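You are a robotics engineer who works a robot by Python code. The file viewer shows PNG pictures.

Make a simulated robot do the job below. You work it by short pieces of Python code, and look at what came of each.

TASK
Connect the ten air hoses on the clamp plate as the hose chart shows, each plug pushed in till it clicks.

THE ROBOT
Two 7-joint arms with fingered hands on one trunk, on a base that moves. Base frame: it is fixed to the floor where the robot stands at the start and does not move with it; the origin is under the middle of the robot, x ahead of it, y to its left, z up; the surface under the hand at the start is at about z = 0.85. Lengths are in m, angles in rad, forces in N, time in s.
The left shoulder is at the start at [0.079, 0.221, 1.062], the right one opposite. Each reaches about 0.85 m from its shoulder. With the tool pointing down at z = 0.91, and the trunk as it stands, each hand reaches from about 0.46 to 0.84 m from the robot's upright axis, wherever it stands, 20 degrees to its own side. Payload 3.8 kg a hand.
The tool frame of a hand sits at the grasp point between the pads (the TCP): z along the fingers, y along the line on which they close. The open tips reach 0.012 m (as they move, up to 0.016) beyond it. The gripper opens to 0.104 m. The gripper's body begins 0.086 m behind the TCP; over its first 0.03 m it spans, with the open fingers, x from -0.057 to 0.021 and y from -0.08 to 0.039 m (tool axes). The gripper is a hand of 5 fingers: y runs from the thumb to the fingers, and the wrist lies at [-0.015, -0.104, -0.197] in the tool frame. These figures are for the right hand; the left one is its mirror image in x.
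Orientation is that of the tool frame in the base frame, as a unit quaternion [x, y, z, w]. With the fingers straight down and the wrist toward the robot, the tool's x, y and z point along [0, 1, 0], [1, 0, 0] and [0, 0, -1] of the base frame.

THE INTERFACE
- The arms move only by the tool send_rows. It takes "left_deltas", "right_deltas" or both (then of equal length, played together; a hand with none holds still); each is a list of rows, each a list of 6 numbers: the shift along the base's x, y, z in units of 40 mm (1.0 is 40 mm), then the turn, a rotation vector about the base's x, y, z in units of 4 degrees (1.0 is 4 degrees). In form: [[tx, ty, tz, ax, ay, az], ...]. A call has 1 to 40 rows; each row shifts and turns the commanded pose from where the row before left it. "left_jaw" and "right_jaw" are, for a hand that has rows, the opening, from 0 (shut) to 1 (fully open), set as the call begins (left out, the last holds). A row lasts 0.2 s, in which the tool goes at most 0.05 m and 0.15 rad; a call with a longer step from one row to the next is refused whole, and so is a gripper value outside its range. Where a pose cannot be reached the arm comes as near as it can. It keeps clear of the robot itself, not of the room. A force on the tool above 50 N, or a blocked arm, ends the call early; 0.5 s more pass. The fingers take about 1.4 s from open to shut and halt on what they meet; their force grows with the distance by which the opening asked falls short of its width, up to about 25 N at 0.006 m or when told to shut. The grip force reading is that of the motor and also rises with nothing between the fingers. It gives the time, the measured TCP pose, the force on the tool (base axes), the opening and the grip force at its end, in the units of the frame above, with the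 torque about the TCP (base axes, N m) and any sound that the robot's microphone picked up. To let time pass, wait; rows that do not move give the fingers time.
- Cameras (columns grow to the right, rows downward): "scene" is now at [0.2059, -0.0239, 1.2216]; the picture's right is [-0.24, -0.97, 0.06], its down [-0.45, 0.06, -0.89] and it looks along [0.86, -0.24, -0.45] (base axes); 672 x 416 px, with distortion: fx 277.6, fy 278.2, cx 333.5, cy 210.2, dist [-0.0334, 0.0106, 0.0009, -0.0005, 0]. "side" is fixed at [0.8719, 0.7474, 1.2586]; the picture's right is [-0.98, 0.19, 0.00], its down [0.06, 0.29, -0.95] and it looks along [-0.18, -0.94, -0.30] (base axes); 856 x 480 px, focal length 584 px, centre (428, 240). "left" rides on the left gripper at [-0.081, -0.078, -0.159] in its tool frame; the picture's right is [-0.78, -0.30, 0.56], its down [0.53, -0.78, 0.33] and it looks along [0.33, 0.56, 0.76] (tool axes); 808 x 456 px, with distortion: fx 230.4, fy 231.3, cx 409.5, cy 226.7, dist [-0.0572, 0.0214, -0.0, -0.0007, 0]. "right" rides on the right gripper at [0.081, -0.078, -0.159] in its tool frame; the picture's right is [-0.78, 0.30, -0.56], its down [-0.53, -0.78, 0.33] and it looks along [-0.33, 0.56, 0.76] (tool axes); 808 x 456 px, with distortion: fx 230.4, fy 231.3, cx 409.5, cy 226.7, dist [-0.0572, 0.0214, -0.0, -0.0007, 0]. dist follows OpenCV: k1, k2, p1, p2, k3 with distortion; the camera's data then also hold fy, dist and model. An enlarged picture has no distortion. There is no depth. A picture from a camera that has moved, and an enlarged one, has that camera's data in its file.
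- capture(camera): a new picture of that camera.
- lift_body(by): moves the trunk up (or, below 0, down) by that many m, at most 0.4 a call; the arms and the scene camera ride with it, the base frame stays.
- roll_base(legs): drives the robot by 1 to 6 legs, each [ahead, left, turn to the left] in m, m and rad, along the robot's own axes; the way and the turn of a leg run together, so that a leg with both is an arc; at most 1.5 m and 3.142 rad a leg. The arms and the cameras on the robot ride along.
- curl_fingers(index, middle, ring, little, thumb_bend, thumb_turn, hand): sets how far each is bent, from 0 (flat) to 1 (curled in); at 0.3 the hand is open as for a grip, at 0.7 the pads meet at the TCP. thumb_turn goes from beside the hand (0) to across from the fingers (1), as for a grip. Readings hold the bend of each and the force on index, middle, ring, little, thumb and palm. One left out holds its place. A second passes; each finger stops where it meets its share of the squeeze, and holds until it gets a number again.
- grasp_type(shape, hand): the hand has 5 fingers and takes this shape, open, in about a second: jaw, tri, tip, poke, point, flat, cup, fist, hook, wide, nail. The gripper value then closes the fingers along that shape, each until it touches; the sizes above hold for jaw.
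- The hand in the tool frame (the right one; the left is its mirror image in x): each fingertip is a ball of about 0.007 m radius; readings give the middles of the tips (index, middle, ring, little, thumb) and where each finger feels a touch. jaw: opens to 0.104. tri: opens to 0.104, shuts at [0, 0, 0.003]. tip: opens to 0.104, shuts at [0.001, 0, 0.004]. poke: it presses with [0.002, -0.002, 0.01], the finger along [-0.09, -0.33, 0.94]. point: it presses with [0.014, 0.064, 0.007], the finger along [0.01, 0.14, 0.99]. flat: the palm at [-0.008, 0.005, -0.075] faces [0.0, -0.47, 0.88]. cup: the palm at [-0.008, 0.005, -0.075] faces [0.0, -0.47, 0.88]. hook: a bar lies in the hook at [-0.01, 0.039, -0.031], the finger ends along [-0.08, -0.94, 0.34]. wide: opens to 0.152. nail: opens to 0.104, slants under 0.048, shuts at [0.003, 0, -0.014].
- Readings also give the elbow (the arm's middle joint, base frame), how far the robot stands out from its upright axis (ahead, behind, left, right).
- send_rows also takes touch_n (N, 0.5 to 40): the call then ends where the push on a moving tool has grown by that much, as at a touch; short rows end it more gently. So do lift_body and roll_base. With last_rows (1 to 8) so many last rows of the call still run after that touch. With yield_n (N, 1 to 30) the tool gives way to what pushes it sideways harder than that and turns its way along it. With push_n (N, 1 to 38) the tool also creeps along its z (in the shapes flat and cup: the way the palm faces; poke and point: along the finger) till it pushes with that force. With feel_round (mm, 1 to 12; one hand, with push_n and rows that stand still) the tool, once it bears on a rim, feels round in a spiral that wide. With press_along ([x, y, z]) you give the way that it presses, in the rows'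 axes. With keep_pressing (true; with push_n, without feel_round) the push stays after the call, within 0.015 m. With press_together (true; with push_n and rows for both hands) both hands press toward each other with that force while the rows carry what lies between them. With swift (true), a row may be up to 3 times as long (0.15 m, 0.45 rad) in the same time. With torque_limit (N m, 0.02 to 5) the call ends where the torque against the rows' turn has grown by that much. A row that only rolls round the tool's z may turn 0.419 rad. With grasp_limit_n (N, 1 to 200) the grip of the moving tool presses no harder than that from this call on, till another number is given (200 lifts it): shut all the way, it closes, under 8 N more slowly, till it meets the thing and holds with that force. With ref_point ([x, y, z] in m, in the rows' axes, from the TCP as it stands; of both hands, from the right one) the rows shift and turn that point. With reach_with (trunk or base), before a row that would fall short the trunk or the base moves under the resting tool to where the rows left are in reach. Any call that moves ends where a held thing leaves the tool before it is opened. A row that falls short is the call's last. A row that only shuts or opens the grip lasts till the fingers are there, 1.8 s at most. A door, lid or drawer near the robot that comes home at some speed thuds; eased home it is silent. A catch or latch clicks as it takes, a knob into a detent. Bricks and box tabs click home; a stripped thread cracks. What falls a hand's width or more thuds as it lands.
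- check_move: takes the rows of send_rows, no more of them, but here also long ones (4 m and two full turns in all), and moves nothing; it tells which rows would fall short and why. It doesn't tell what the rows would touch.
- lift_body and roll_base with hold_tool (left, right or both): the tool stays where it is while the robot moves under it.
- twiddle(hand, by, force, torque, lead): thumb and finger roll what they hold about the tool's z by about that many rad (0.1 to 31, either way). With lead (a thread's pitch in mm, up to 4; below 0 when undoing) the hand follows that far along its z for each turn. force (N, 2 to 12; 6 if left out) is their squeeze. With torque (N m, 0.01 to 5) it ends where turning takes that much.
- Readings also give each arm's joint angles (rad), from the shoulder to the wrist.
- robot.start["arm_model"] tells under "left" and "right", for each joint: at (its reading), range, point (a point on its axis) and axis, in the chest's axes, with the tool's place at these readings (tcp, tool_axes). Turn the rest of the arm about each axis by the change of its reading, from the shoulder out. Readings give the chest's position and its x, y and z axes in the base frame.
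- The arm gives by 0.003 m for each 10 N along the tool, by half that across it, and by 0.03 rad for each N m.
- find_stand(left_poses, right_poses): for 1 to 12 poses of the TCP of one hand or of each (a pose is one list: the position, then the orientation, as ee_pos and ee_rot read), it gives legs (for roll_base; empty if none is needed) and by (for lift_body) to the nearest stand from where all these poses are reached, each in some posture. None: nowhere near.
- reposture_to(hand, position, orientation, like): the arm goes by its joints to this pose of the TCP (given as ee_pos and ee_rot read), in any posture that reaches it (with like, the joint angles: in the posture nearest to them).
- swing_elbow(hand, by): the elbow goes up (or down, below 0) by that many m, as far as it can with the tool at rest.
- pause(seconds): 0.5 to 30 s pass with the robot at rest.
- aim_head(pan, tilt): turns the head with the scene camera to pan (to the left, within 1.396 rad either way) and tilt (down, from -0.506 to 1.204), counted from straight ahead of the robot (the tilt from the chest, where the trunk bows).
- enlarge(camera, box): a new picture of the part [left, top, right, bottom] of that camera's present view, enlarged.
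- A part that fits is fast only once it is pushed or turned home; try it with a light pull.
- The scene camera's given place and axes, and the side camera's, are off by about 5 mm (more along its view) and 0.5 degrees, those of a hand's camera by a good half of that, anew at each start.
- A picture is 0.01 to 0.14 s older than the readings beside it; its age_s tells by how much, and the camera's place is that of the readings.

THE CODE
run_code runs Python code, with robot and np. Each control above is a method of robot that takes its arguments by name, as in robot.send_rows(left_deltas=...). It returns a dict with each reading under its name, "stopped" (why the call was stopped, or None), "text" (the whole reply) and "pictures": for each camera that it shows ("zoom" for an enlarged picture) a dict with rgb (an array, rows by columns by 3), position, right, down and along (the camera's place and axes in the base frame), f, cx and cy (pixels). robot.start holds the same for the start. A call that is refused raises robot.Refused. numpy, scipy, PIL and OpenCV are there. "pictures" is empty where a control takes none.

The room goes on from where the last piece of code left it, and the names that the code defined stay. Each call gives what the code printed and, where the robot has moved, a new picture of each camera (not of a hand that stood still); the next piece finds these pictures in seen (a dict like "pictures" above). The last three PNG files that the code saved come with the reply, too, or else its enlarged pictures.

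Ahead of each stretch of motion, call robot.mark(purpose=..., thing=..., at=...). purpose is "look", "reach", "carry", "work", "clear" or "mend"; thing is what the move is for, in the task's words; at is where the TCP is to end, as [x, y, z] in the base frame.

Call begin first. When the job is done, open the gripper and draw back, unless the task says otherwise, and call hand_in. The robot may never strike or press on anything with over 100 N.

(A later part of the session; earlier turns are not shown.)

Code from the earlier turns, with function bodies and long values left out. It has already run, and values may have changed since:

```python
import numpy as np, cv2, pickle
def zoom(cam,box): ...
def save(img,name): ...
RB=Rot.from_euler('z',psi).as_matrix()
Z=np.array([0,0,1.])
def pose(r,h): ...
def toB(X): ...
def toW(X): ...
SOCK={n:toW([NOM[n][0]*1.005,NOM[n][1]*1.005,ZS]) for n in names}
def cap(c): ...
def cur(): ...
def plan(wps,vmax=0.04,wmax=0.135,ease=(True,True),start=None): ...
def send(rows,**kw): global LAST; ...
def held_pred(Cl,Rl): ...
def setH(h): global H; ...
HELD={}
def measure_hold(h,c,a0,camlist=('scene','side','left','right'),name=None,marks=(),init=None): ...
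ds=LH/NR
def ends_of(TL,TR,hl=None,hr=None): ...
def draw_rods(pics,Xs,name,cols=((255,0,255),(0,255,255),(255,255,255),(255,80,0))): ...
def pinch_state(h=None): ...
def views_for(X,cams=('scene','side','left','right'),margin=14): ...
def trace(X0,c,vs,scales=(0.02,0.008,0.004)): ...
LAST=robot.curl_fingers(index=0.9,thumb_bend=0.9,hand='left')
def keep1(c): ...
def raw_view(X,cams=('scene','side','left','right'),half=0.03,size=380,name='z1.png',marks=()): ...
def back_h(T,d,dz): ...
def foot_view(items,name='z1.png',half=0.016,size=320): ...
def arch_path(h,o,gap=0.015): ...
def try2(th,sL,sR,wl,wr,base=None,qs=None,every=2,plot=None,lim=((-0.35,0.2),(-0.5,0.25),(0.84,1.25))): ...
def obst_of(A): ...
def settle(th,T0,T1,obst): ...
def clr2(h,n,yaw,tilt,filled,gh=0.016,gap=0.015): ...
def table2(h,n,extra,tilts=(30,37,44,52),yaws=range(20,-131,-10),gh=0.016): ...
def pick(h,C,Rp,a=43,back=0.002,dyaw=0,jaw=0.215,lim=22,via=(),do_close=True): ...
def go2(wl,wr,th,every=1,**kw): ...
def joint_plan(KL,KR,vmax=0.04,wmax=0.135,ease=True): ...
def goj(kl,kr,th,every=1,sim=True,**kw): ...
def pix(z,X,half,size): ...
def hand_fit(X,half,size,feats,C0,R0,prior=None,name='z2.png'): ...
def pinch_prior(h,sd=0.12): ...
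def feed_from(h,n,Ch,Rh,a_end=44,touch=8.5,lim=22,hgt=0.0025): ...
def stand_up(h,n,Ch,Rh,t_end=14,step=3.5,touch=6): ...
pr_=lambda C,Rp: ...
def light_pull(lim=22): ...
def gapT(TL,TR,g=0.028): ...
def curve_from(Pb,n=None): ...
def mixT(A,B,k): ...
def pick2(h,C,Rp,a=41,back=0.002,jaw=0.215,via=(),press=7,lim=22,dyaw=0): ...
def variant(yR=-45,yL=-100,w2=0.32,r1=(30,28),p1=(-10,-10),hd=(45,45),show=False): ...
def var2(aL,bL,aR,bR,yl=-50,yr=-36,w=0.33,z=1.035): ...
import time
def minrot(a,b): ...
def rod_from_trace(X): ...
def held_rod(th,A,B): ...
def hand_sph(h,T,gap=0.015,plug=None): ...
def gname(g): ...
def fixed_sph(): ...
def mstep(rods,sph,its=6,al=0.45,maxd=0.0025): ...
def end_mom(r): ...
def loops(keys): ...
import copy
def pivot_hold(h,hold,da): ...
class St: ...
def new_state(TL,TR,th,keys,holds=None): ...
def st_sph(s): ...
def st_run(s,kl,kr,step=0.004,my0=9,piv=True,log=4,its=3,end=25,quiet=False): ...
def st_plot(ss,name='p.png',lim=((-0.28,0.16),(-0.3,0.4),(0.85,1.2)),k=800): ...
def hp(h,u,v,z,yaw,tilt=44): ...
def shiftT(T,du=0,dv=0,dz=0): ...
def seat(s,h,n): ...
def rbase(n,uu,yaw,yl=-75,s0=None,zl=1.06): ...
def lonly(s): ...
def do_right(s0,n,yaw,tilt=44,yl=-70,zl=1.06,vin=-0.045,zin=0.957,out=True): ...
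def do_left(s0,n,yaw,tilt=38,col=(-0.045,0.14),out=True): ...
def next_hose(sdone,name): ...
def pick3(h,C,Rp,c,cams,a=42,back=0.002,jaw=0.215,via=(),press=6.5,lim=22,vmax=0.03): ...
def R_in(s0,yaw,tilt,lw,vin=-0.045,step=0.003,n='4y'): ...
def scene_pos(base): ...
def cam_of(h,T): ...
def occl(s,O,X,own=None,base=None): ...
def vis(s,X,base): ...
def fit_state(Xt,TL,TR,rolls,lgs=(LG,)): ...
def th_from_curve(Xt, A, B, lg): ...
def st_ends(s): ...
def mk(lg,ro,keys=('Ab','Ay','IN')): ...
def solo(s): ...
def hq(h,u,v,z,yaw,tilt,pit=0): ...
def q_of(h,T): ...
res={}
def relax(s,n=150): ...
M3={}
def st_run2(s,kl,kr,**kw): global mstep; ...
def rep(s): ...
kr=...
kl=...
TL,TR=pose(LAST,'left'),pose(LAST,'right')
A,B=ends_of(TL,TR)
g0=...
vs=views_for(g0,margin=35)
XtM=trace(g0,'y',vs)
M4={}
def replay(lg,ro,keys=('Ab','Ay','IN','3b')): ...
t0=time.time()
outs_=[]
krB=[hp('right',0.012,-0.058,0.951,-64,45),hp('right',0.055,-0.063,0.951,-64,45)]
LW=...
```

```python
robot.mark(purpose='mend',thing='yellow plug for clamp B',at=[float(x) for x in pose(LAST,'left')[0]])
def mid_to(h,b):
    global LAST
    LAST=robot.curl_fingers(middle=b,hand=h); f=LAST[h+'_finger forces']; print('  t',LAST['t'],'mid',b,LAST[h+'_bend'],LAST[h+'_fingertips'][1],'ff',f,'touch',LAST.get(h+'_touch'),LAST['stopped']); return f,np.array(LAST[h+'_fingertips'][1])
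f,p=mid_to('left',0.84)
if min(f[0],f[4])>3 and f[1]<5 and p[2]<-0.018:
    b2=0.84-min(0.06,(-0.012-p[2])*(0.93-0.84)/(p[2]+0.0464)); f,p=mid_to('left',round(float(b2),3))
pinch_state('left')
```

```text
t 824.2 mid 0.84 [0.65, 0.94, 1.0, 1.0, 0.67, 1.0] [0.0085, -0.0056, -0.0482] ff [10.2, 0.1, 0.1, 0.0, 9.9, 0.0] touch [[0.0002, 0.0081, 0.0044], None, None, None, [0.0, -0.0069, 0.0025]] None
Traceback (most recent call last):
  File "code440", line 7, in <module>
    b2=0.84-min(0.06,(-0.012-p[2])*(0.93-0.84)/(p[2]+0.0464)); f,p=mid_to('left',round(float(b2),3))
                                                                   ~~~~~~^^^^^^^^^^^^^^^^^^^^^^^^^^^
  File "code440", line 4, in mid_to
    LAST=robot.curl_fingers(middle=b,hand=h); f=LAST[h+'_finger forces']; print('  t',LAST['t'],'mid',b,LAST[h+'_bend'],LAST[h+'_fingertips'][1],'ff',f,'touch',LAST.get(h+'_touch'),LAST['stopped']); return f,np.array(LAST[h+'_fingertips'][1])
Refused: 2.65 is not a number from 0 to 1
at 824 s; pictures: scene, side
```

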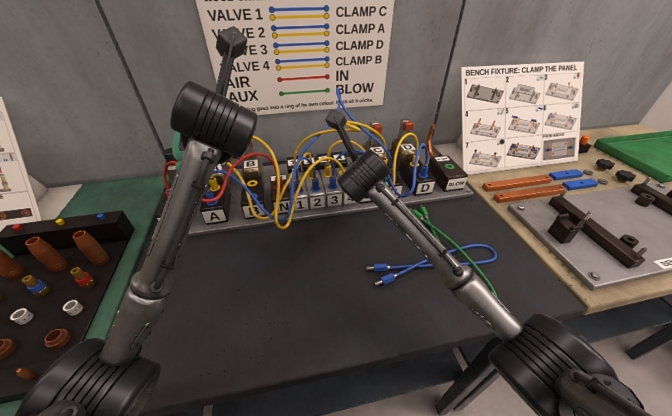

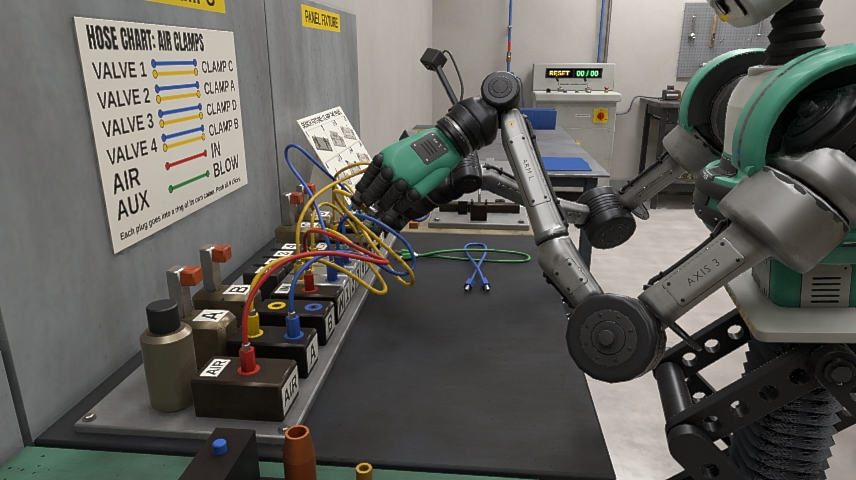

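```python
print(LAST['text'][:1500])
```

```text
t: 824.2
left_ee_pos: [0.8116, -0.0214, 1.0733]
left_ee_rot: [0.326, 0.867, -0.135, 0.351]
left_wrist_force: [-0.1, 0.2, 0.2]
left_mean force: [0.04, 0.13, 0.06]
left_ft_torque: [-0.02, 0.02, -0.01]
left_finger_gap: 0.0094
left_grip_force: 10.0
left_shape: fingers
left_bend: [0.65, 0.94, 1.0, 1.0, 0.67, 1.0]
left_finger forces: [10.2, 0.1, 0.1, 0.0, 9.9, 0.0]
left_fingertips: [[-0.0006, 0.0118, 0.004], [0.0085, -0.0056, -0.0482], [0.0243, -0.0048, -0.0659], [0.0372, -0.0054, -0.071], [-0.0002, -0.0124, 0.0026]]
left_touch: [[0.0002, 0.0081, 0.0044], -, -, -, [0.0, -0.0069, 0.0025]]
left_joint angles: [0.78, 0.155, -0.475, 2.019, -0.372, -1.944, 1.742]
left_elbow: [0.5543, 0.2106, 0.9615]
right_ee_pos: [0.7958, -0.26, 0.9513]
right_ee_rot: [0.922, 0.081, 0.378, -0.032]
right_wrist_force: [-1.0, 0.4, 0.5]
right_mean force: [-0.02, -0.2, -0.32]
right_ft_torque: [-0.02, 0.01, -0.02]
right_finger_gap: 0.0047
right_grip_force: 10.3
right_shape: tip
right_bend: [0.66, 1.0, 1.0, 1.0, 0.66, 1.0]
right_finger forces: [11.8, 0.0, 0.1, 0.1, 11.8, 0.0]
right_fingertips: [[0.0012, 0.0104, 0.0045], [-0.0082, -0.0022, -0.0596], [-0.0241, -0.0048, -0.0652], [-0.0366, -0.0052, -0.0703], [-0.0019, -0.014, 0.0026]]
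right_touch: [[-0.0003, 0.0059, 0.0039], -, -, -, [-0.0011, -0.0088, 0.0038]]
right_joint angles: [0.785, 0.213, -0.665, 1.625, -0.148, -1.384, 1.869]
right_elbow: [0.3314, -0.2596, 0.9629]
trunk travel left (down, up): [-0.25, 0.206]
robot x, y, heading: [0.2273, 0.0836, -0.438]
stan
at 824 s; pictures: none, as the robot has not moved
```

```python
f,p=mid_to('left',0.76)
pinch_state('left')
```

```text
t 825.1 mid 0.76 [0.65, 0.88, 1.0, 1.0, 0.67, 1.0] [0.0091, -0.0065, -0.0368] ff [10.0, 0.0, 0.0, 0.0, 9.9, 0.1] touch [[-0.0002, 0.0083, 0.0036], None, None, None, [0.0005, -0.0079, 0.0019]] None
   left pinch: tips dx -0.0004 dy 0.0242 dz 0.0014 force 10.0 9.9
at 825 s; pictures: scene, side
```

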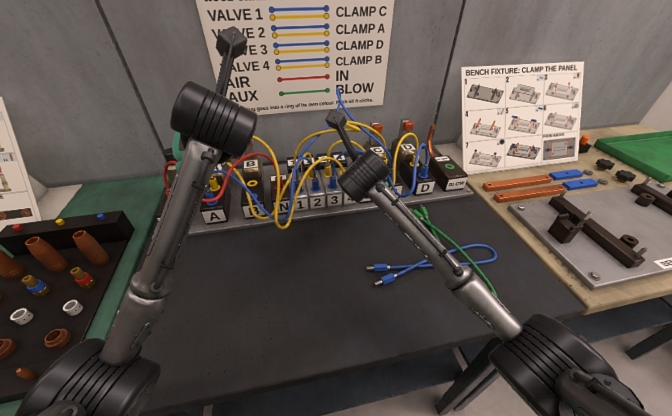

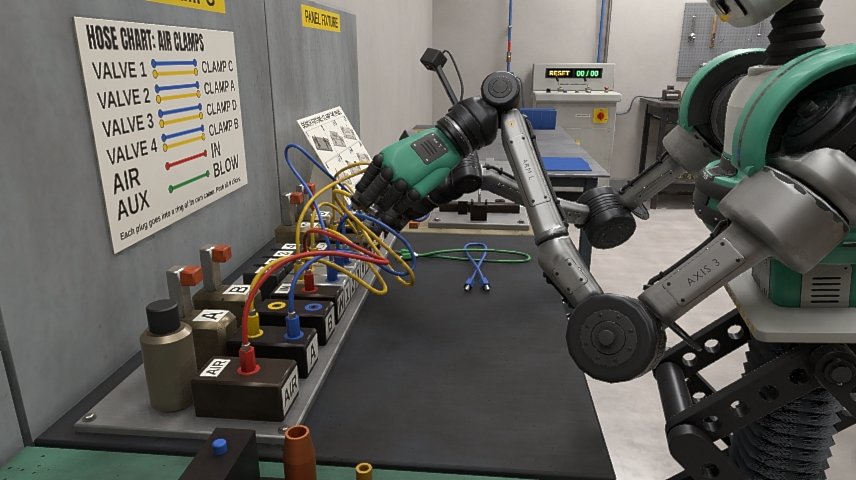

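```python
for k,b in enumerate((0.74,0.74,0.74)):
    z0=p[2]; f,p=mid_to('left',b)
    if min(f[0],f[4])<4 or f[1]>7 or p[2]>-0.013 or p[2]-z0<0.003: break
pinch_state('left'); setH('left'); P_,R_=cur(); keep1('left')
raw_view(P_,cams=('side','left','right'),half=0.04,size=460)
```

```text
t 826.0 mid 0.74 [0.65, 0.84, 1.0, 1.0, 0.67, 1.0] [0.0103, -0.0072, -0.027] ff [10.1, 0.0, 0.0, 0.0, 9.9, 0.0] touch [[0.0004, 0.0082, 0.0032], None, None, None, [-0.0002, -0.0076, 0.0026]] None
  t 826.9 mid 0.74 [0.65, 0.8, 1.0, 1.0, 0.67, 1.0] [0.0099, -0.0075, -0.0179] ff [10.1, 0.0, 0.0, 0.0, 10.1, 0.0] touch [[0.0, 0.0084, 0.0048], None, None, None, [0.0002, -0.0072, 0.0029]] None
  t 827.8 mid 0.74 [0.65, 0.78, 1.0, 1.0, 0.67, 1.0] [0.0096, -0.0066, -0.0133] ff [10.2, 6.1, 0.0, 0.1, 9.2, 0.0] touch [[-0.0001, 0.0079, 0.0038], [0.007, 0.0, -0.008], None, None, [-0.0012, -0.0072, 0.0036]] None
   left pinch: tips dx -0.0004 dy 0.0242 dz 0.0014 force 10.2 9.2
at 829 s; pictures: scene, side, z1.png
```

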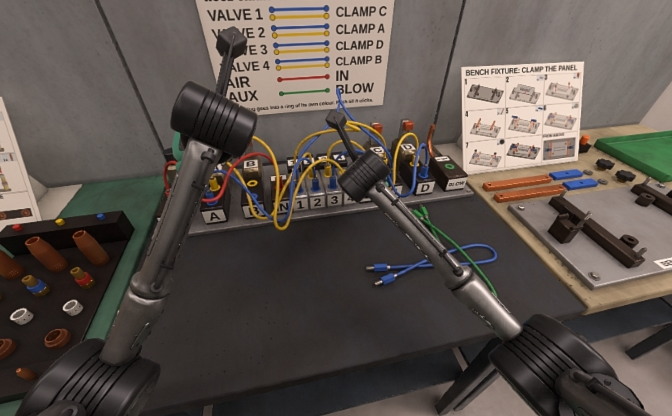

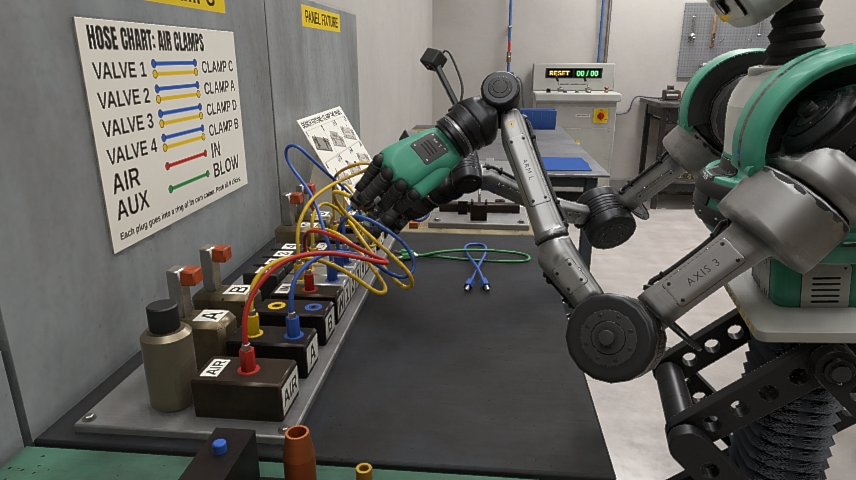

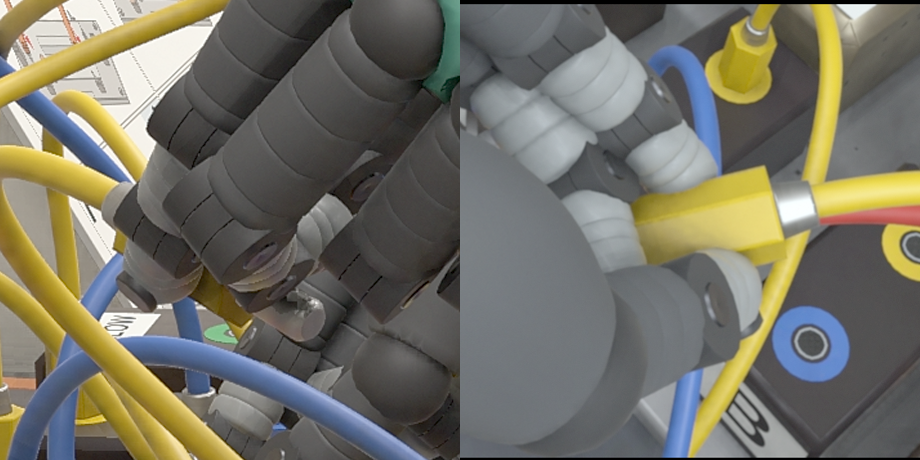

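```python
f,p=mid_to('left',0.74)
keep1('left'); setH('left'); ChL,RhL=measure_hold('left','y',105,camlist=('side','left'),init=held_pred(*HELD['left']))
raw_view(P_,cams=('side','left','right'),half=0.04,size=460)
```

```text
t 833.4 mid 0.74 [0.64, 0.77, 1.0, 1.0, 0.67, 1.0] [0.0107, -0.0034, -0.0115] ff [11.5, 8.3, 0.0, 0.0, 7.6, 0.0] touch [[0.0006, 0.0095, 0.0035], [0.0075, 0.001, -0.0054], None, None, [-0.0011, -0.0056, 0.0033]] None
held: Cl [-0.0019  0.0031  0.0088] a -112.2 side 10.6 axisB [-0.7481  0.5509 -0.3698] tipB [-0.0963  0.1957  1.058 ] grip at 0.0032 [30, 38] [ 0.1  0.1  0.2 -0.1] 0.69
at 836 s; pictures: scene, side, left.png, z1.png
```

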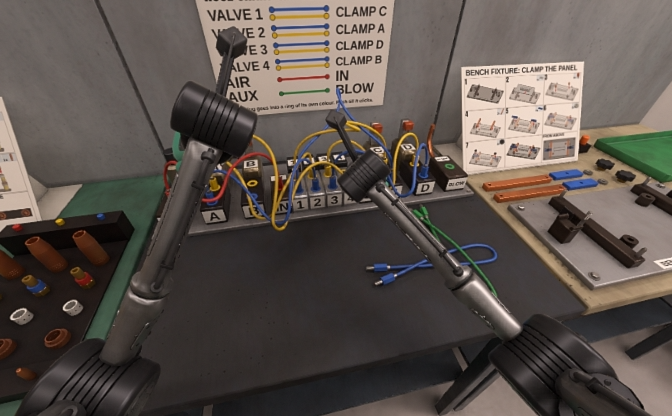

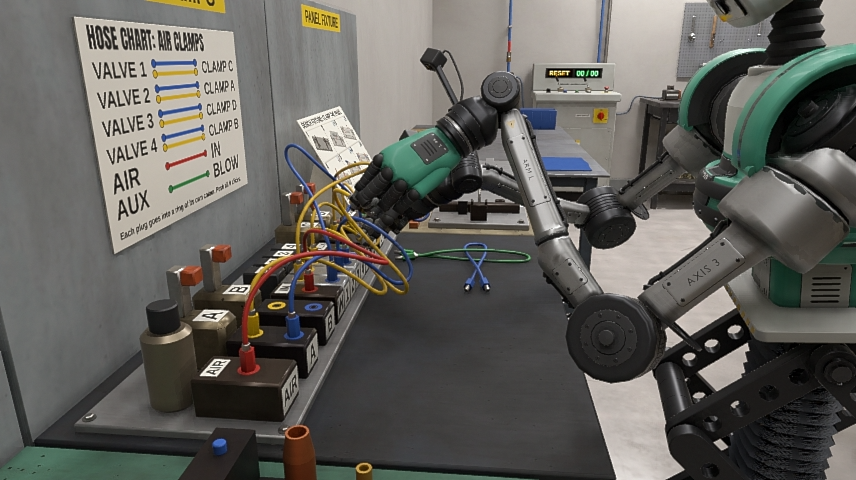

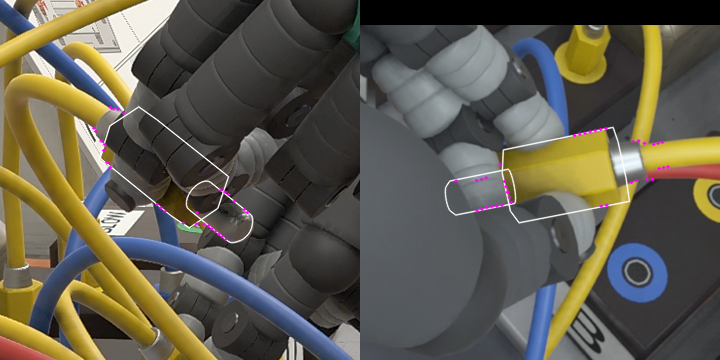

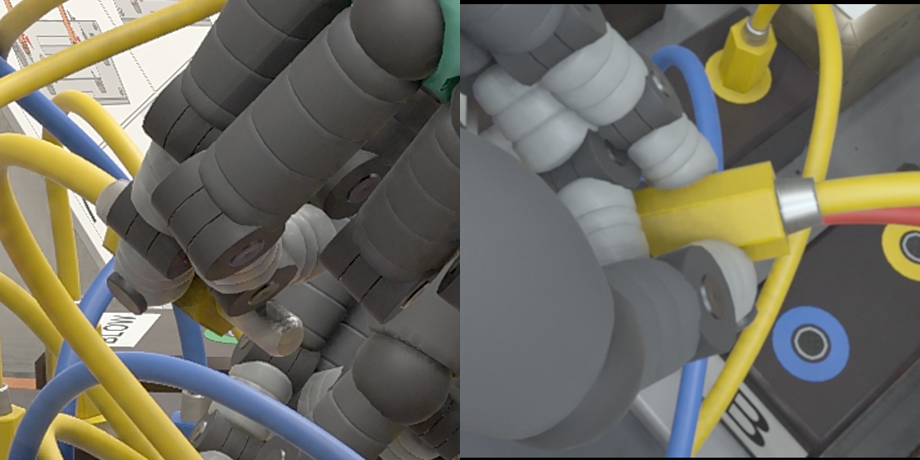

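```python
f,p=mid_to('left',0.80)
t0=time.time(); outs_=[]
def st_run3(s,kl,kr,lockL=True,**kw):
    # left plug propped: only the right may swing
    global pivot_hold
    ph=pivot_hold
    if lockL: pivot_hold=lambda h,hold,da: hold if (h=='left' and da>0) else ph(h,hold,da)
    try: return st_run2(s,kl,kr,**kw)
    finally: pivot_hold=ph
LW={'stay':TL,'y40':hp('left',-0.09,0.19,1.07,-40,44),'y20':hp('left',-0.09,0.20,1.07,-20,44),'y40back':hp('left',-0.14,0.19,1.06,-40,44),'y20back':hp('left',-0.15,0.20,1.06,-20,44)}
for key in ((0.125,(10,10)),):
    S0=copy.deepcopy(M4[key]); S0.rods.update(loops(['1b','1y','3y'])); S0.hold['left']=pivot_hold('left',S0.hold['left'],6)
    for nm,T in LW.items():
        print(key,nm,q_of('left',T)); b=st_run3(S0,[mixT(TL,T,0.6),T],krB,my0=9,end=60,step=0.003); rep(b); outs_.append(b); res[key,nm]=b
print(time.time()-t0); st_plot(outs_,lim=((-0.28,0.14),(-0.26,0.36),(0.85,1.25)),k=850)
```

```text
t 840.5 mid 0.8 [0.64, 0.79, 1.0, 1.0, 0.68, 1.0] [0.0104, -0.0087, -0.0149] ff [8.2, 0.0, 0.1, 0.0, 10.2, 0.1] touch [[-0.0009, 0.009, 0.0045], None, None, None, [-0.0001, -0.008, 0.0012]] None
(0.125, (10, 10)) stay q4 2.02 q6 -1.90 e0.000
   L my [15, 15, 15, 15, 15, 14, 14, 14, 14, 14, 14, 14, 14] end m [8, 14, 16] a 115
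   R my [2, 1, -3, -9, -12, -12, -13, -12, -10, -9, -9, -9, -10] end m [9, -10, 10] a 32
   n 29 max {'1y-1y': (50, 0), 'new-Ab': (146, 3), '1b-1y': (72, 32), '3b-Ridx': (696, 48), 'new-3b': (350, 17), '3b-Rmid': (317, 46), '3y-Ridx': (208, 47), '1b-Ridx': (174, 32), '3b-3y': (83, 35), '1b-RpalmI': (54, 45)}
   end {'new-Ab': 64, '1b-1y': 35, 'new-3b': 149, '1y-1y': 24, '3b-Ridx': 696, '3y-Ridx': 205, '1b-Ridx': 87, '1b-RpalmI': 44} shift {'Ab': 0.02, 'Ay': 0.0, 'IN': 0.0, '3b': 0.12, '1b': 0.01, '1y': 0.01, '3y': 0.03}
      U [-0.122  0.046  0.93 ] gap (0.149, 'th1', 'wristE')
(0.125, (10, 10)) y40 q4 2.17 q6 -1.67 e0.000
   L my [15, 15, 15, 15, 14, 15, 15, 15, 15, 15, 15, 15, 15] end m [5, 15, 10] a 115
   R my [2, 0, -2, -9, -13, -13, -13, -12, -10, -9, -9, -9, -9] end m [12, -9, 10] a 31
   n 29 max {'1y-1y': (52, 0), 'new-Ab': (145, 0), '1b-1y': (66, 33), '3b-Ridx': (990, 29), 'new-3b': (297, 21), '3y-Ridx': (212, 30), '1b-Ridx': (172, 32), '3b-3y': (62, 27), '3b-Rmid': (156, 30), '1b-RpalmI': (54, 48)}
   end {'new-Ab': 35, '1b-1y': 33, 'new-3b': 33, '1y-1y': 23, '3b-Ridx': 307, '3y-Ridx': 204, '1b-Ridx': 78, '1b-RpalmI': 54, '3b-Rmid': 109} shift {'Ab': 0.02, 'Ay': 0.0, 'IN': 0.0, '3b': 0.12, '1b': 0.01, '1y': 0.01, '3y': 0.03}
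      U [-0.126  0.037  0.918] gap (0.169, 'th0', 'wristE')
(0.125, (10, 10)) y20 q4 2.11 q6 -1.30 e0.000
   L my [15, 15, 15, 15, 15, 15, 15, 15, 15, 15, 15] end m [3, 15, 6] a 115
   R my [2, 1, 0, -5, -11, -13, -14, -10, -8, -8, -8] end m [13, -8, 10] a 29
   n 42 max {'1y-1y': (51, 0), 'new-Ab': (153, 0), '1b-1y': (69, 44), '3b-Ridx': (1129, 41), 'new-3b': (448, 41), '3b-Rmid': (351, 49), '3y-Ridx': (210, 54), '1b-Ridx': (179, 43), 'new-Rth': (308, 41), '1b-RpalmI': (55, 58)}
   end {'new-Ab': 21, '1b-1y': 33, 'new-3b': 219, '1y-1y': 23, '3b-Ridx': 419, '3y-Ridx': 205, '1b-Ridx': 79, '1b-RpalmI': 54, 'new-Rth': 218, '3b-Rmid': 122} shift {'Ab': 0.01, 'Ay': 0.0, 'IN': 0.0, '3b': 0.11, '1b': 0.01, '1y': 0.01, '3y': 0.03}
      U [-0.131  0.032  0.919] gap (0.183, 'thT', 'wristE')
(0.125, (10, 10)) y40back q4 2.35 q6 -1.76 e0.000
   L my [16, 15, 15, 14, 14, 14, 14, 14, 14, 14, 14] end m [3, 14, 7] a 115
   R my [2, 0, -3, -10, -14, -16, -13, -9, -8, -8, -8] end m [14, -8, 10] a 30
   n 31 max {'1y-1y': (52, 0), 'new-Ab': (130, 0), '1b-1y': (72, 33), '3b-Ridx': (1462, 33), 'new-3b': (513, 30), '3b-Rmid': (374, 41), '3y-Ridx': (209, 34), '1b-Ridx': (174, 33), 'new-Rth': (343, 31), '1b-RpalmI': (55, 50)}
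   end {'1b-1y': 31, 'new-Ab': 28, 'new-3b': 53, '1y-1y': 24, '3b-Ridx': 215, '3y-Ridx': 208, '1b-Ridx': 77, 'new-Rth': 79, '1b-RpalmI': 55, '3b-Rmid': 193} shift {'Ab': 0.02, 'Ay': 0.0, 'IN': 0.0, '3b': 0.12, '1b': 0.01, '1y': 0.01, '3y': 0.03}
      U [-0.123  0.026  0.903] gap (0.17, 'thT', 'wristE')
(0.125, (10, 10)) y20back q4 2.34 q6 -1.33 e0.000
   L my [16, 15, 15, 15, 15, 15, 15, 15, 15, 15, 15] end m [0, 15, 2] a 115
   R my [2, 1, -1, -4, -11, -12, -13, -11, -8, -8, -8] end m [14, -7, 10] a 29
   n 44 max {'1y-1y': (52, 0), 'new-Ab': (134, 1), '1b-1y': (71, 47), '3b-Ridx': (1349, 47), 'new-3b': (459, 44), '3b-Rmid': (381, 43), '3y-Ridx': (210, 55), '1b-Ridx': (175, 47), 'new-Rth': (395, 44), '1b-RpalmI': (54, 61)}
   end {'1b-1y': 35, 'new-3b': 39, '1y-1y': 24, 'new-Ab': 10, '3b-Ridx': 230, '3y-Ridx': 184, '1b-Ridx': 87, 'new-Rth': 98, '1b-RpalmI': 44, '3b-Rmid': 186} shift {'Ab': 0.01, 'Ay': 0.0, 'IN': 0.0, '3b': 0.12, '1b': 0.01, '1y': 0.01, '3y': 0.03}
      U [-0.127  0.022  0.906] gap (0.186, 'thT', 'wristE')
27.47660732269287
at 841 s; pictures: scene, side, p.png
```

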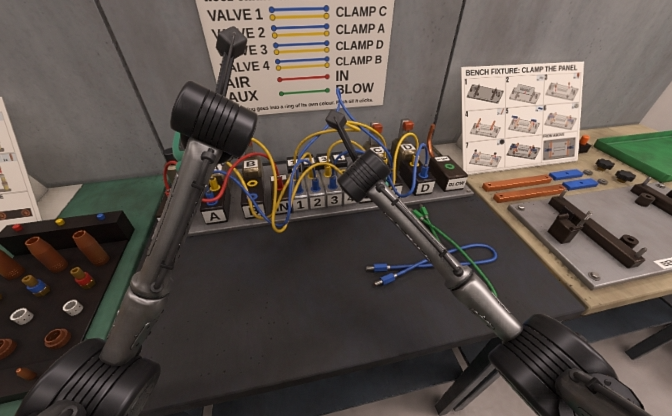

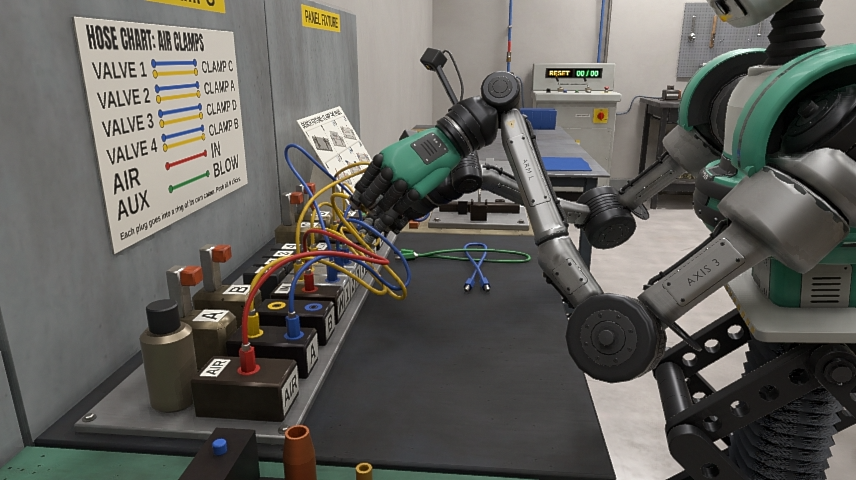

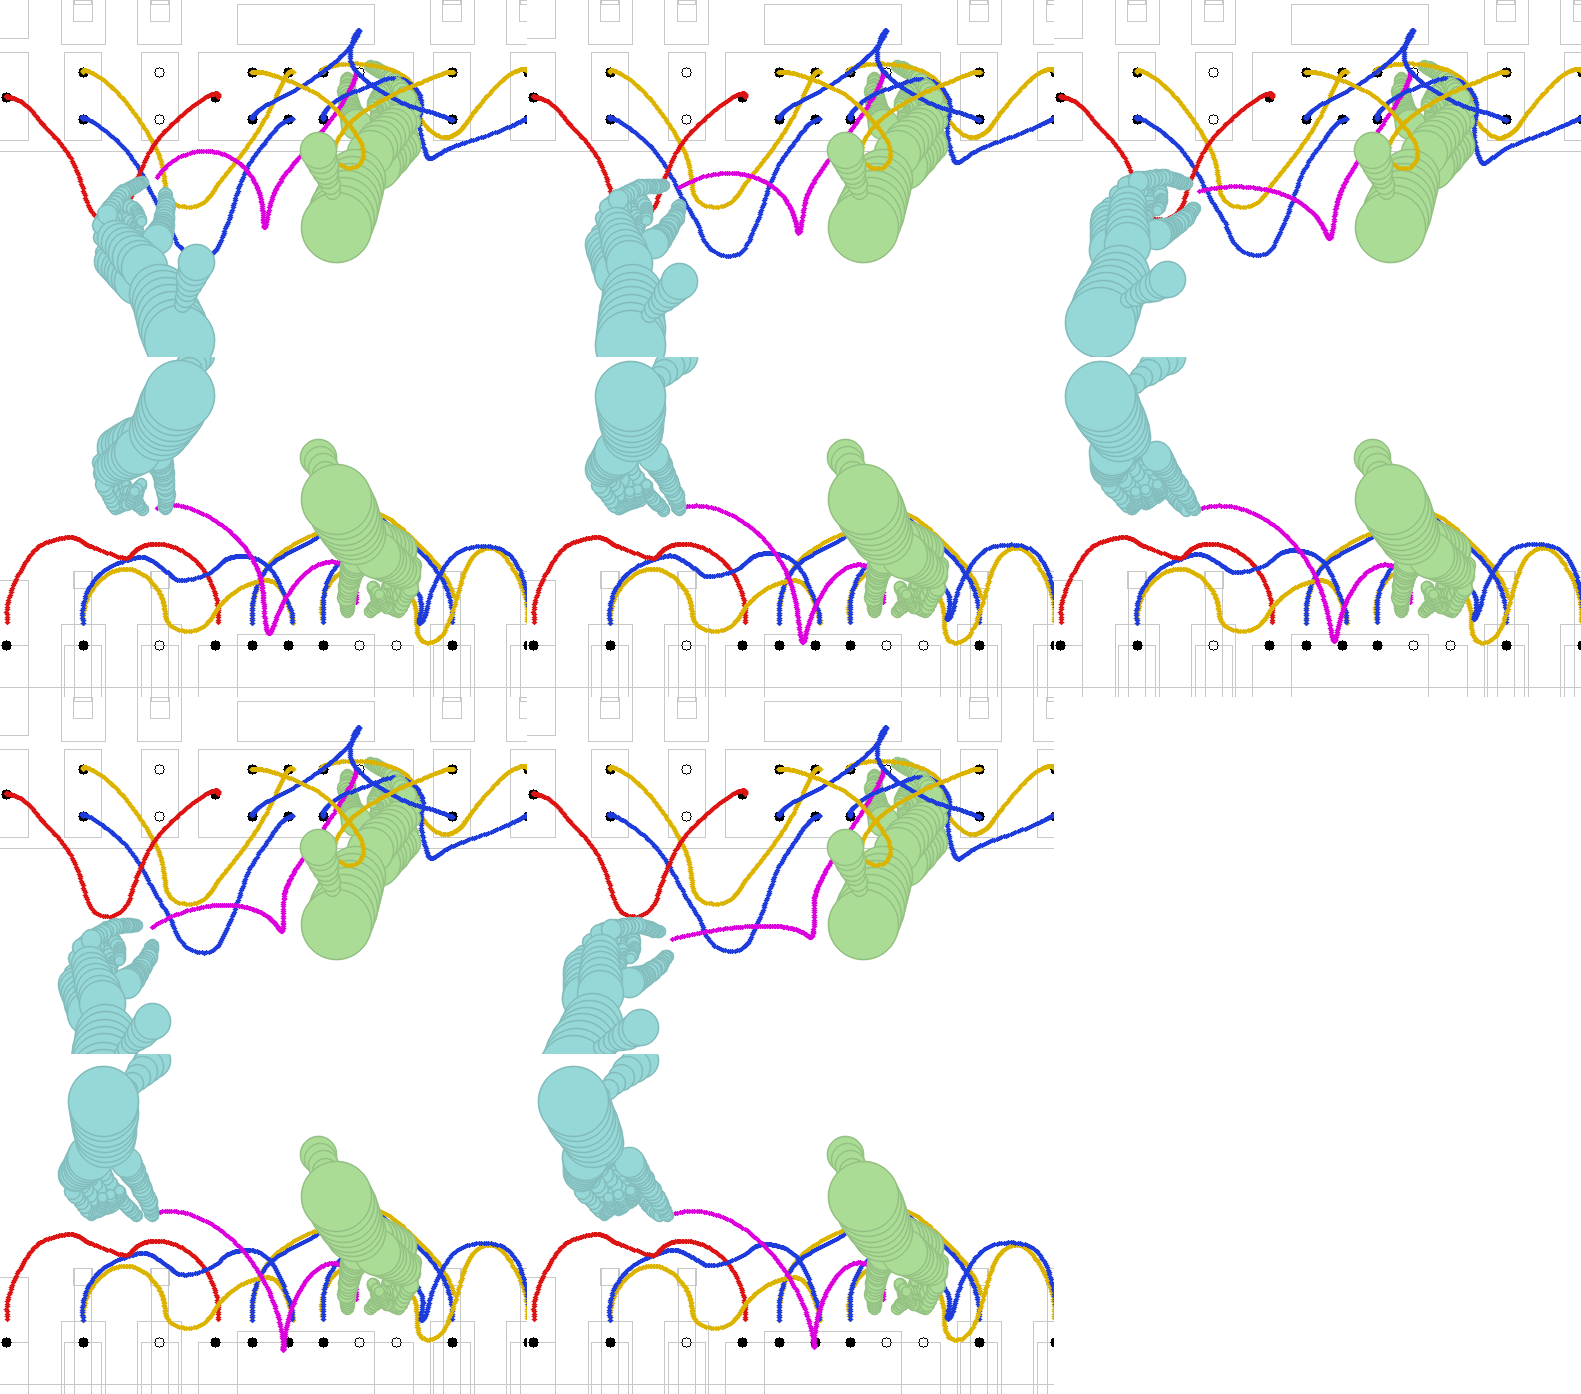

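```python
setH('right'); rows,Pq,Rq=plan([hp('right',0.01,-0.058,0.953,-63,45),hp('right',0.052,-0.063,0.953,-62,45)],vmax=0.014)
robot.mark(purpose='carry',thing='yellow plug for valve 4',at=[float(x) for x in Pq[-1]])
send(rows+[[0]*6]*2,jaw=0.0,grasp_limit_n=22,touch_n=8); pinch_state('right'); pinch_state('left')
keep1('left'); keep1('right'); XR=SOCK['4y']+Z*0.025
raw_view(XR,cams=('scene','side','right','left'),half=0.035,size=450,marks=[SOCK['4y']])
```

```text
t 844.9 stop: stopped in row 10 (right hand): the held thing left the tool; the commanded pose is now the measured one | tcpB [ 0.0496 -0.0655  0.9558] F [-0.3  0.5  0.4] gap 0.0 ff [0.1, 0.1, 0.0, 0.0, 0.0, 0.0] q [ 1.02  0.13 -0.69  1.2  -0.06 -1.17  1.85] []
   right pinch: tips dx 0.0127 dy -0.0243 dz -0.0010 force 0.1 0.0
   left pinch: tips dx -0.0002 dy 0.0217 dz 0.0016 force 6.2 8.8
at 846 s; pictures: scene, right, side, z1.png
```

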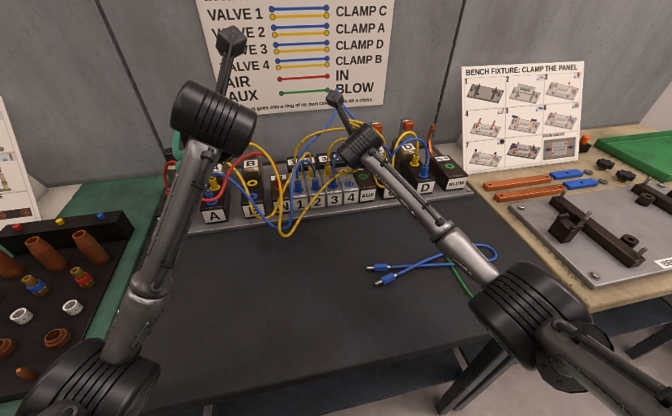

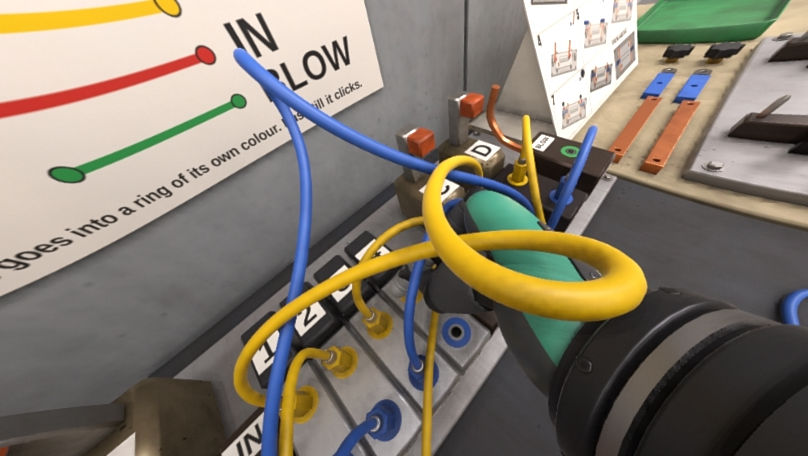

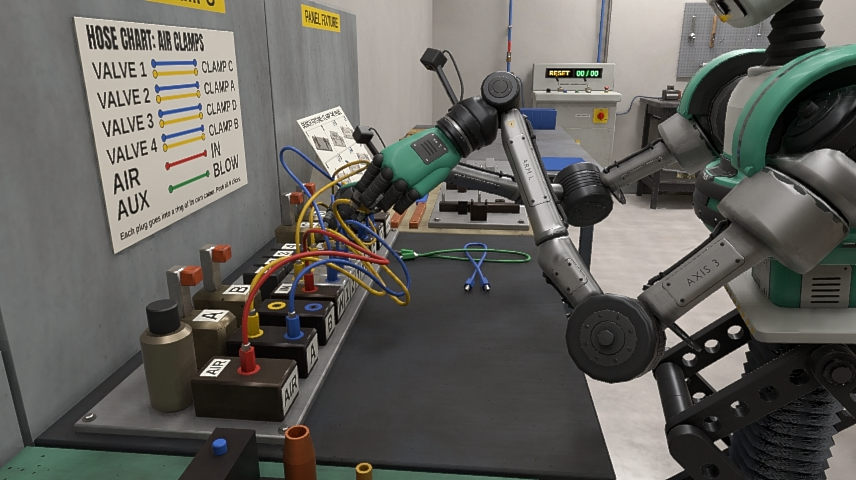

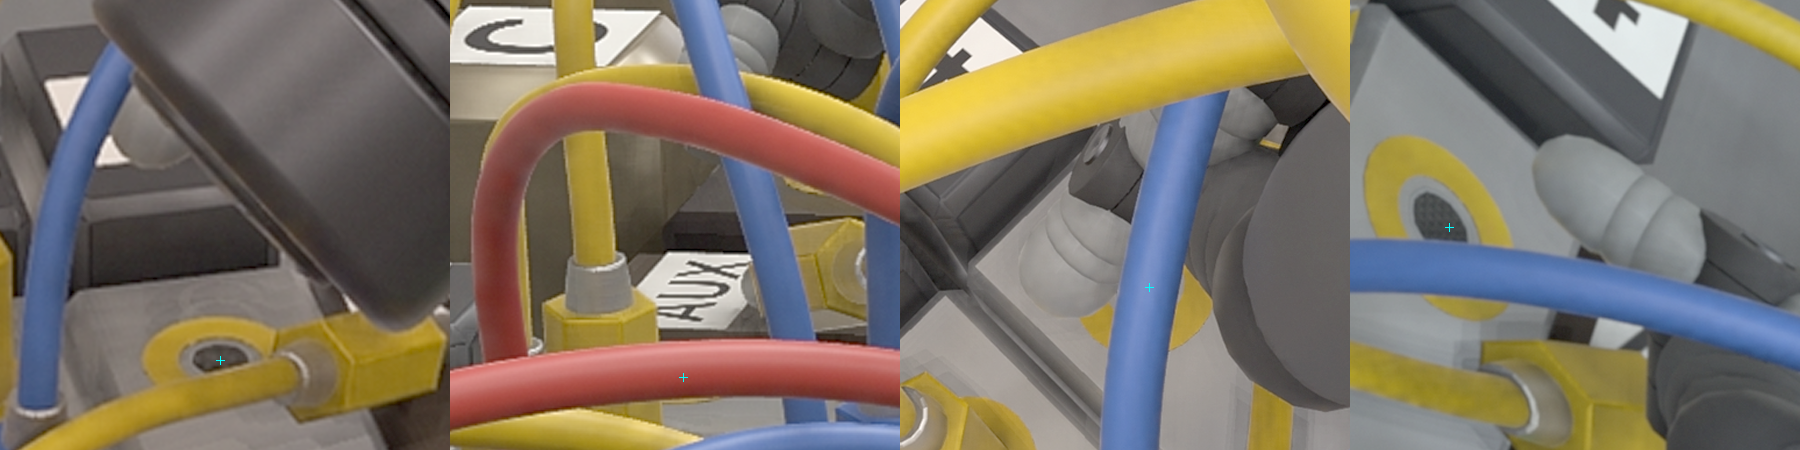

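```python
raw_view(toW([-0.11,0.10,0.92]),cams=('scene','side','left'),half=0.085,size=600,name='z1.png')
a=zoom('scene',[200,100,420,250])['rgb']; save(a,'z2.png')
setH('left'); ChL,RhL=measure_hold('left','y',125,camlist=('side','left'),init=held_pred(*HELD['left']),name='z3.png')
print(LAST['left_touch'],LAST['left_finger forces'],LAST['right_fingertips'])
```

```text
held: Cl [ 0.0025 -0.004   0.0005] a -108.2 side 0.5 axisB [-0.8112  0.3863 -0.439 ] tipB [-0.109   0.1885  1.0589] grip at -0.0030 [6, 7] [ 0. -0.  0.  0.] 0.72
[[-0.0004, 0.0067, 0.0043], [0.0089, -0.0081, -0.0114], None, None, [-0.0001, -0.0106, -0.0005]] [6.2, 3.9, 0.0, 0.0, 8.8, 0.0] [[0.0062, -0.0165, -0.0053], [-0.0076, -0.0008, -0.0592], [-0.026, -0.0043, -0.0664], [-0.0366, -0.0052, -0.0703], [-0.0065, 0.0078, -0.0043]]
at 850 s; pictures: z1.png, z2.png, z3.png
```

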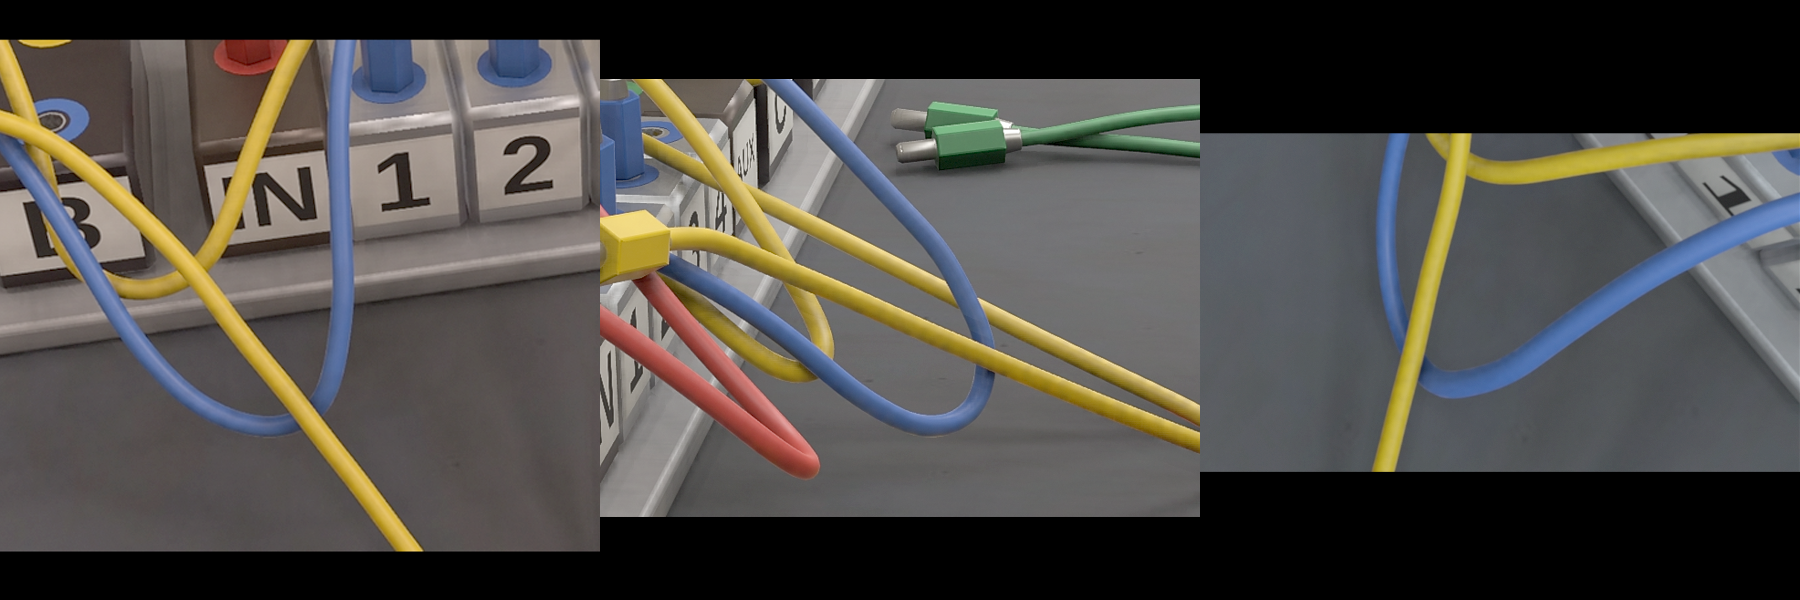

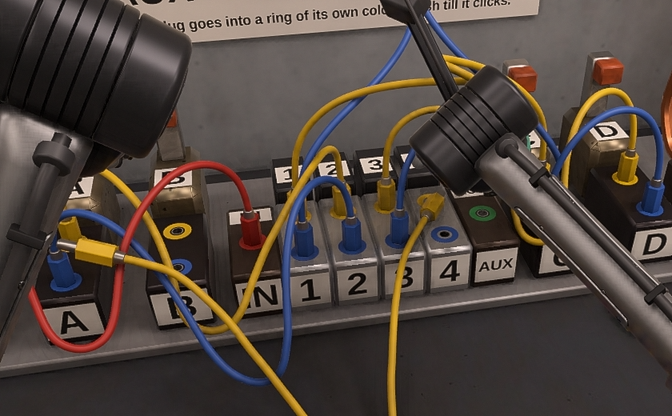

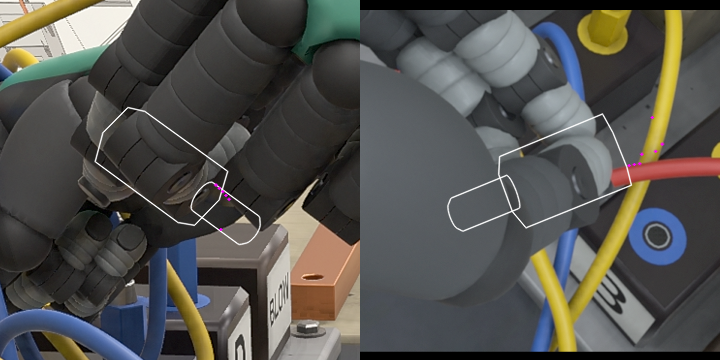

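```python
import inspect
a=zoom('scene',[60,60,560,370]); save(a['rgb'],'a1.png')
b=zoom('side',[250,120,856,460]); save(b['rgb'],'a2.png')
c=np.vstack([cap('left')['rgb'],cap('right')['rgb']]); save(c,'a3.png')
print(LAST['text'])
```

```text
t: 844.9
left_ee_pos: [0.8116, -0.0213, 1.0733]
left_ee_rot: [0.326, 0.867, -0.135, 0.351]
left_wrist_force: [0.3, 0.9, -1.0]
left_mean force: [-0.45, -0.75, 0.03]
left_ft_torque: [0.0, 0.0, -0.01]
left_finger_gap: 0.0068
left_grip_force: 9.6
left_shape: fingers
left_bend: [0.66, 0.8, 1.0, 1.0, 0.68, 1.0]
left_finger forces: [6.2, 3.9, 0.0, 0.0, 8.8, 0.0]
left_fingertips: [[-0.0011, 0.0106, 0.0041], [0.0102, -0.0091, -0.016], [0.0243, -0.0048, -0.0659], [0.0372, -0.0054, -0.071], [-0.0009, -0.0111, 0.0025]]
left_touch: [[-0.0004, 0.0067, 0.0043], [0.0089, -0.0081, -0.0114], -, -, [-0.0001, -0.0106, -0.0005]]
left_joint angles: [0.782, 0.154, -0.475, 2.019, -0.372, -1.946, 1.74]
left_elbow: [0.5556, 0.2054, 0.9608]
right_ee_pos: [0.8701, -0.2949, 0.9558]
right_ee_rot: [0.92, 0.089, 0.38, -0.037]
right_wrist_force: [-0.5, 0.8, -0.4]
right_mean force: [-0.13, 0.56, 0.35]
right_ft_torque: [0.01, 0.0, -0.03]
right_finger_gap: 0.0
right_grip_force: 21.9
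right_shape: tip
right_bend: [0.77, 1.0, 1.0, 1.0, 0.76, 1.0]
right_finger forces: [0.1, 0.1, 0.0, 0.0, 0.0, 0.0]
right_fingertips: [[0.0062, -0.0165, -0.0053], [-0.0076, -0.0008, -0.0592], [-0.026, -0.0043, -0.0664], [-0.0366, -0.0052, -0.0703], [-0.0065, 0.0078, -0.0043]]
right_joint angles: [1.016, 0.129, -0.688, 1.203, -0.058, -1.173, 1.854]
right_elbow: [0.3847, -0.2542, 1.0086]
right joints allow a turn about the tool's z of: [1.047, -2.443]
trunk travel left (down, up): [-0.25, 0.206]
robot x, y, heading: [0.2273, 0.0836, -0.438]
stands out: [0.754, 0.35, 0.355, 0.316]
chest position: [0.2306, 0.0811, 1.1772]
chest axes: [[0.8996, -0.4219, -0.1131], [0.4246, 0.9054, -0.0001], [0.1025, -0.0479, 0.9936]]
head pan, tilt: [-0.052, 0.599]
stops so far: 1, the hardest at 54 N
stopped in row 10 (right hand): the held thing left the tool; the commanded pose is now the measured one
at 853 s; pictures: a1.png, a2.png, a3.png
```

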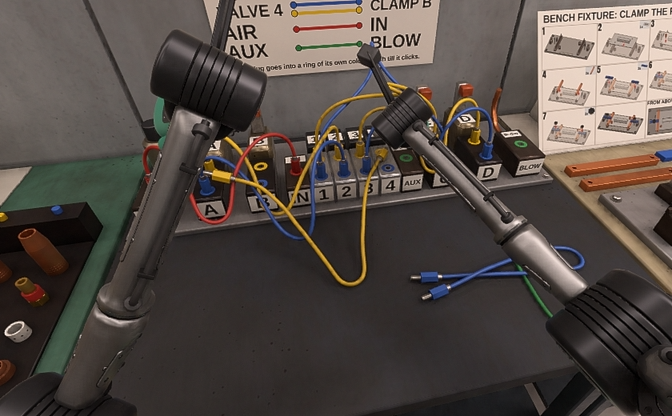

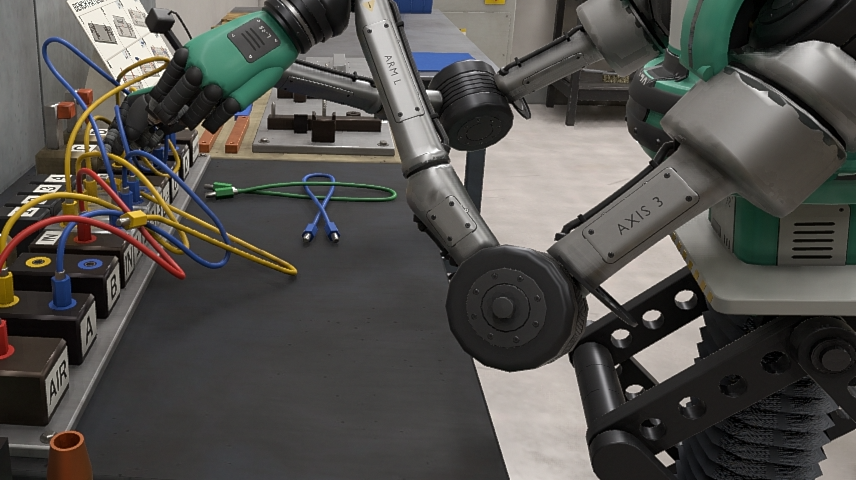

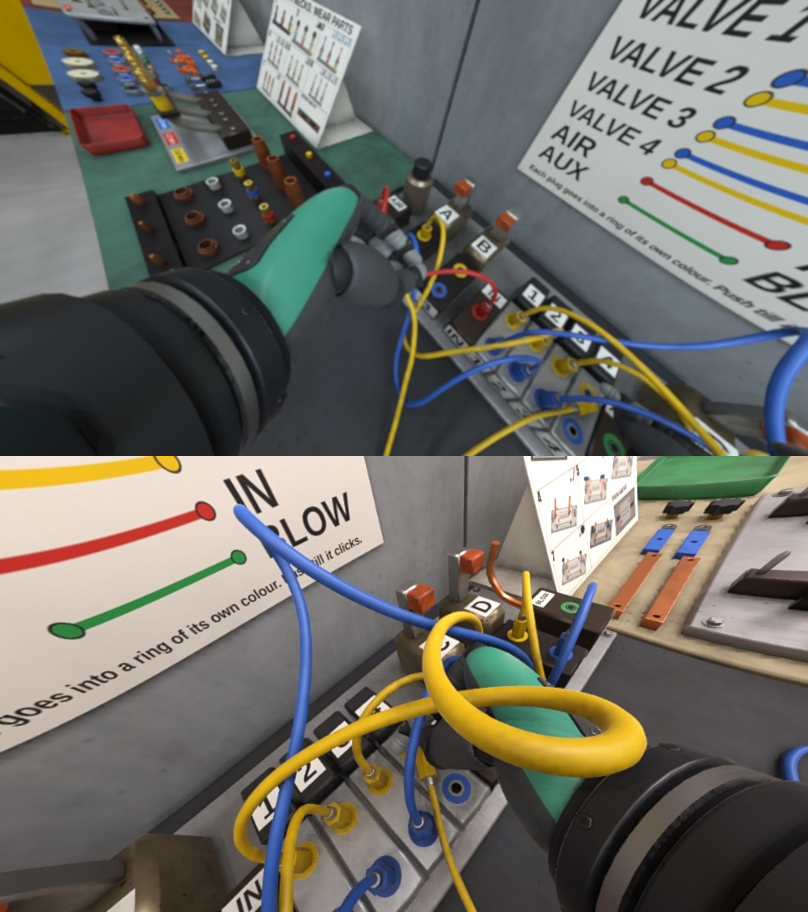

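```python
a=zoom('scene',[170,90,440,300]); save(a['rgb'],'a1.png')
b=zoom('side',[0,100,330,320]); save(b['rgb'],'a2.png')
c=zoom('left',[330,190,640,456]); save(c['rgb'],'a3.png')
```

```text
at 856 s; pictures: a1.png, a2.png, a3.png
```

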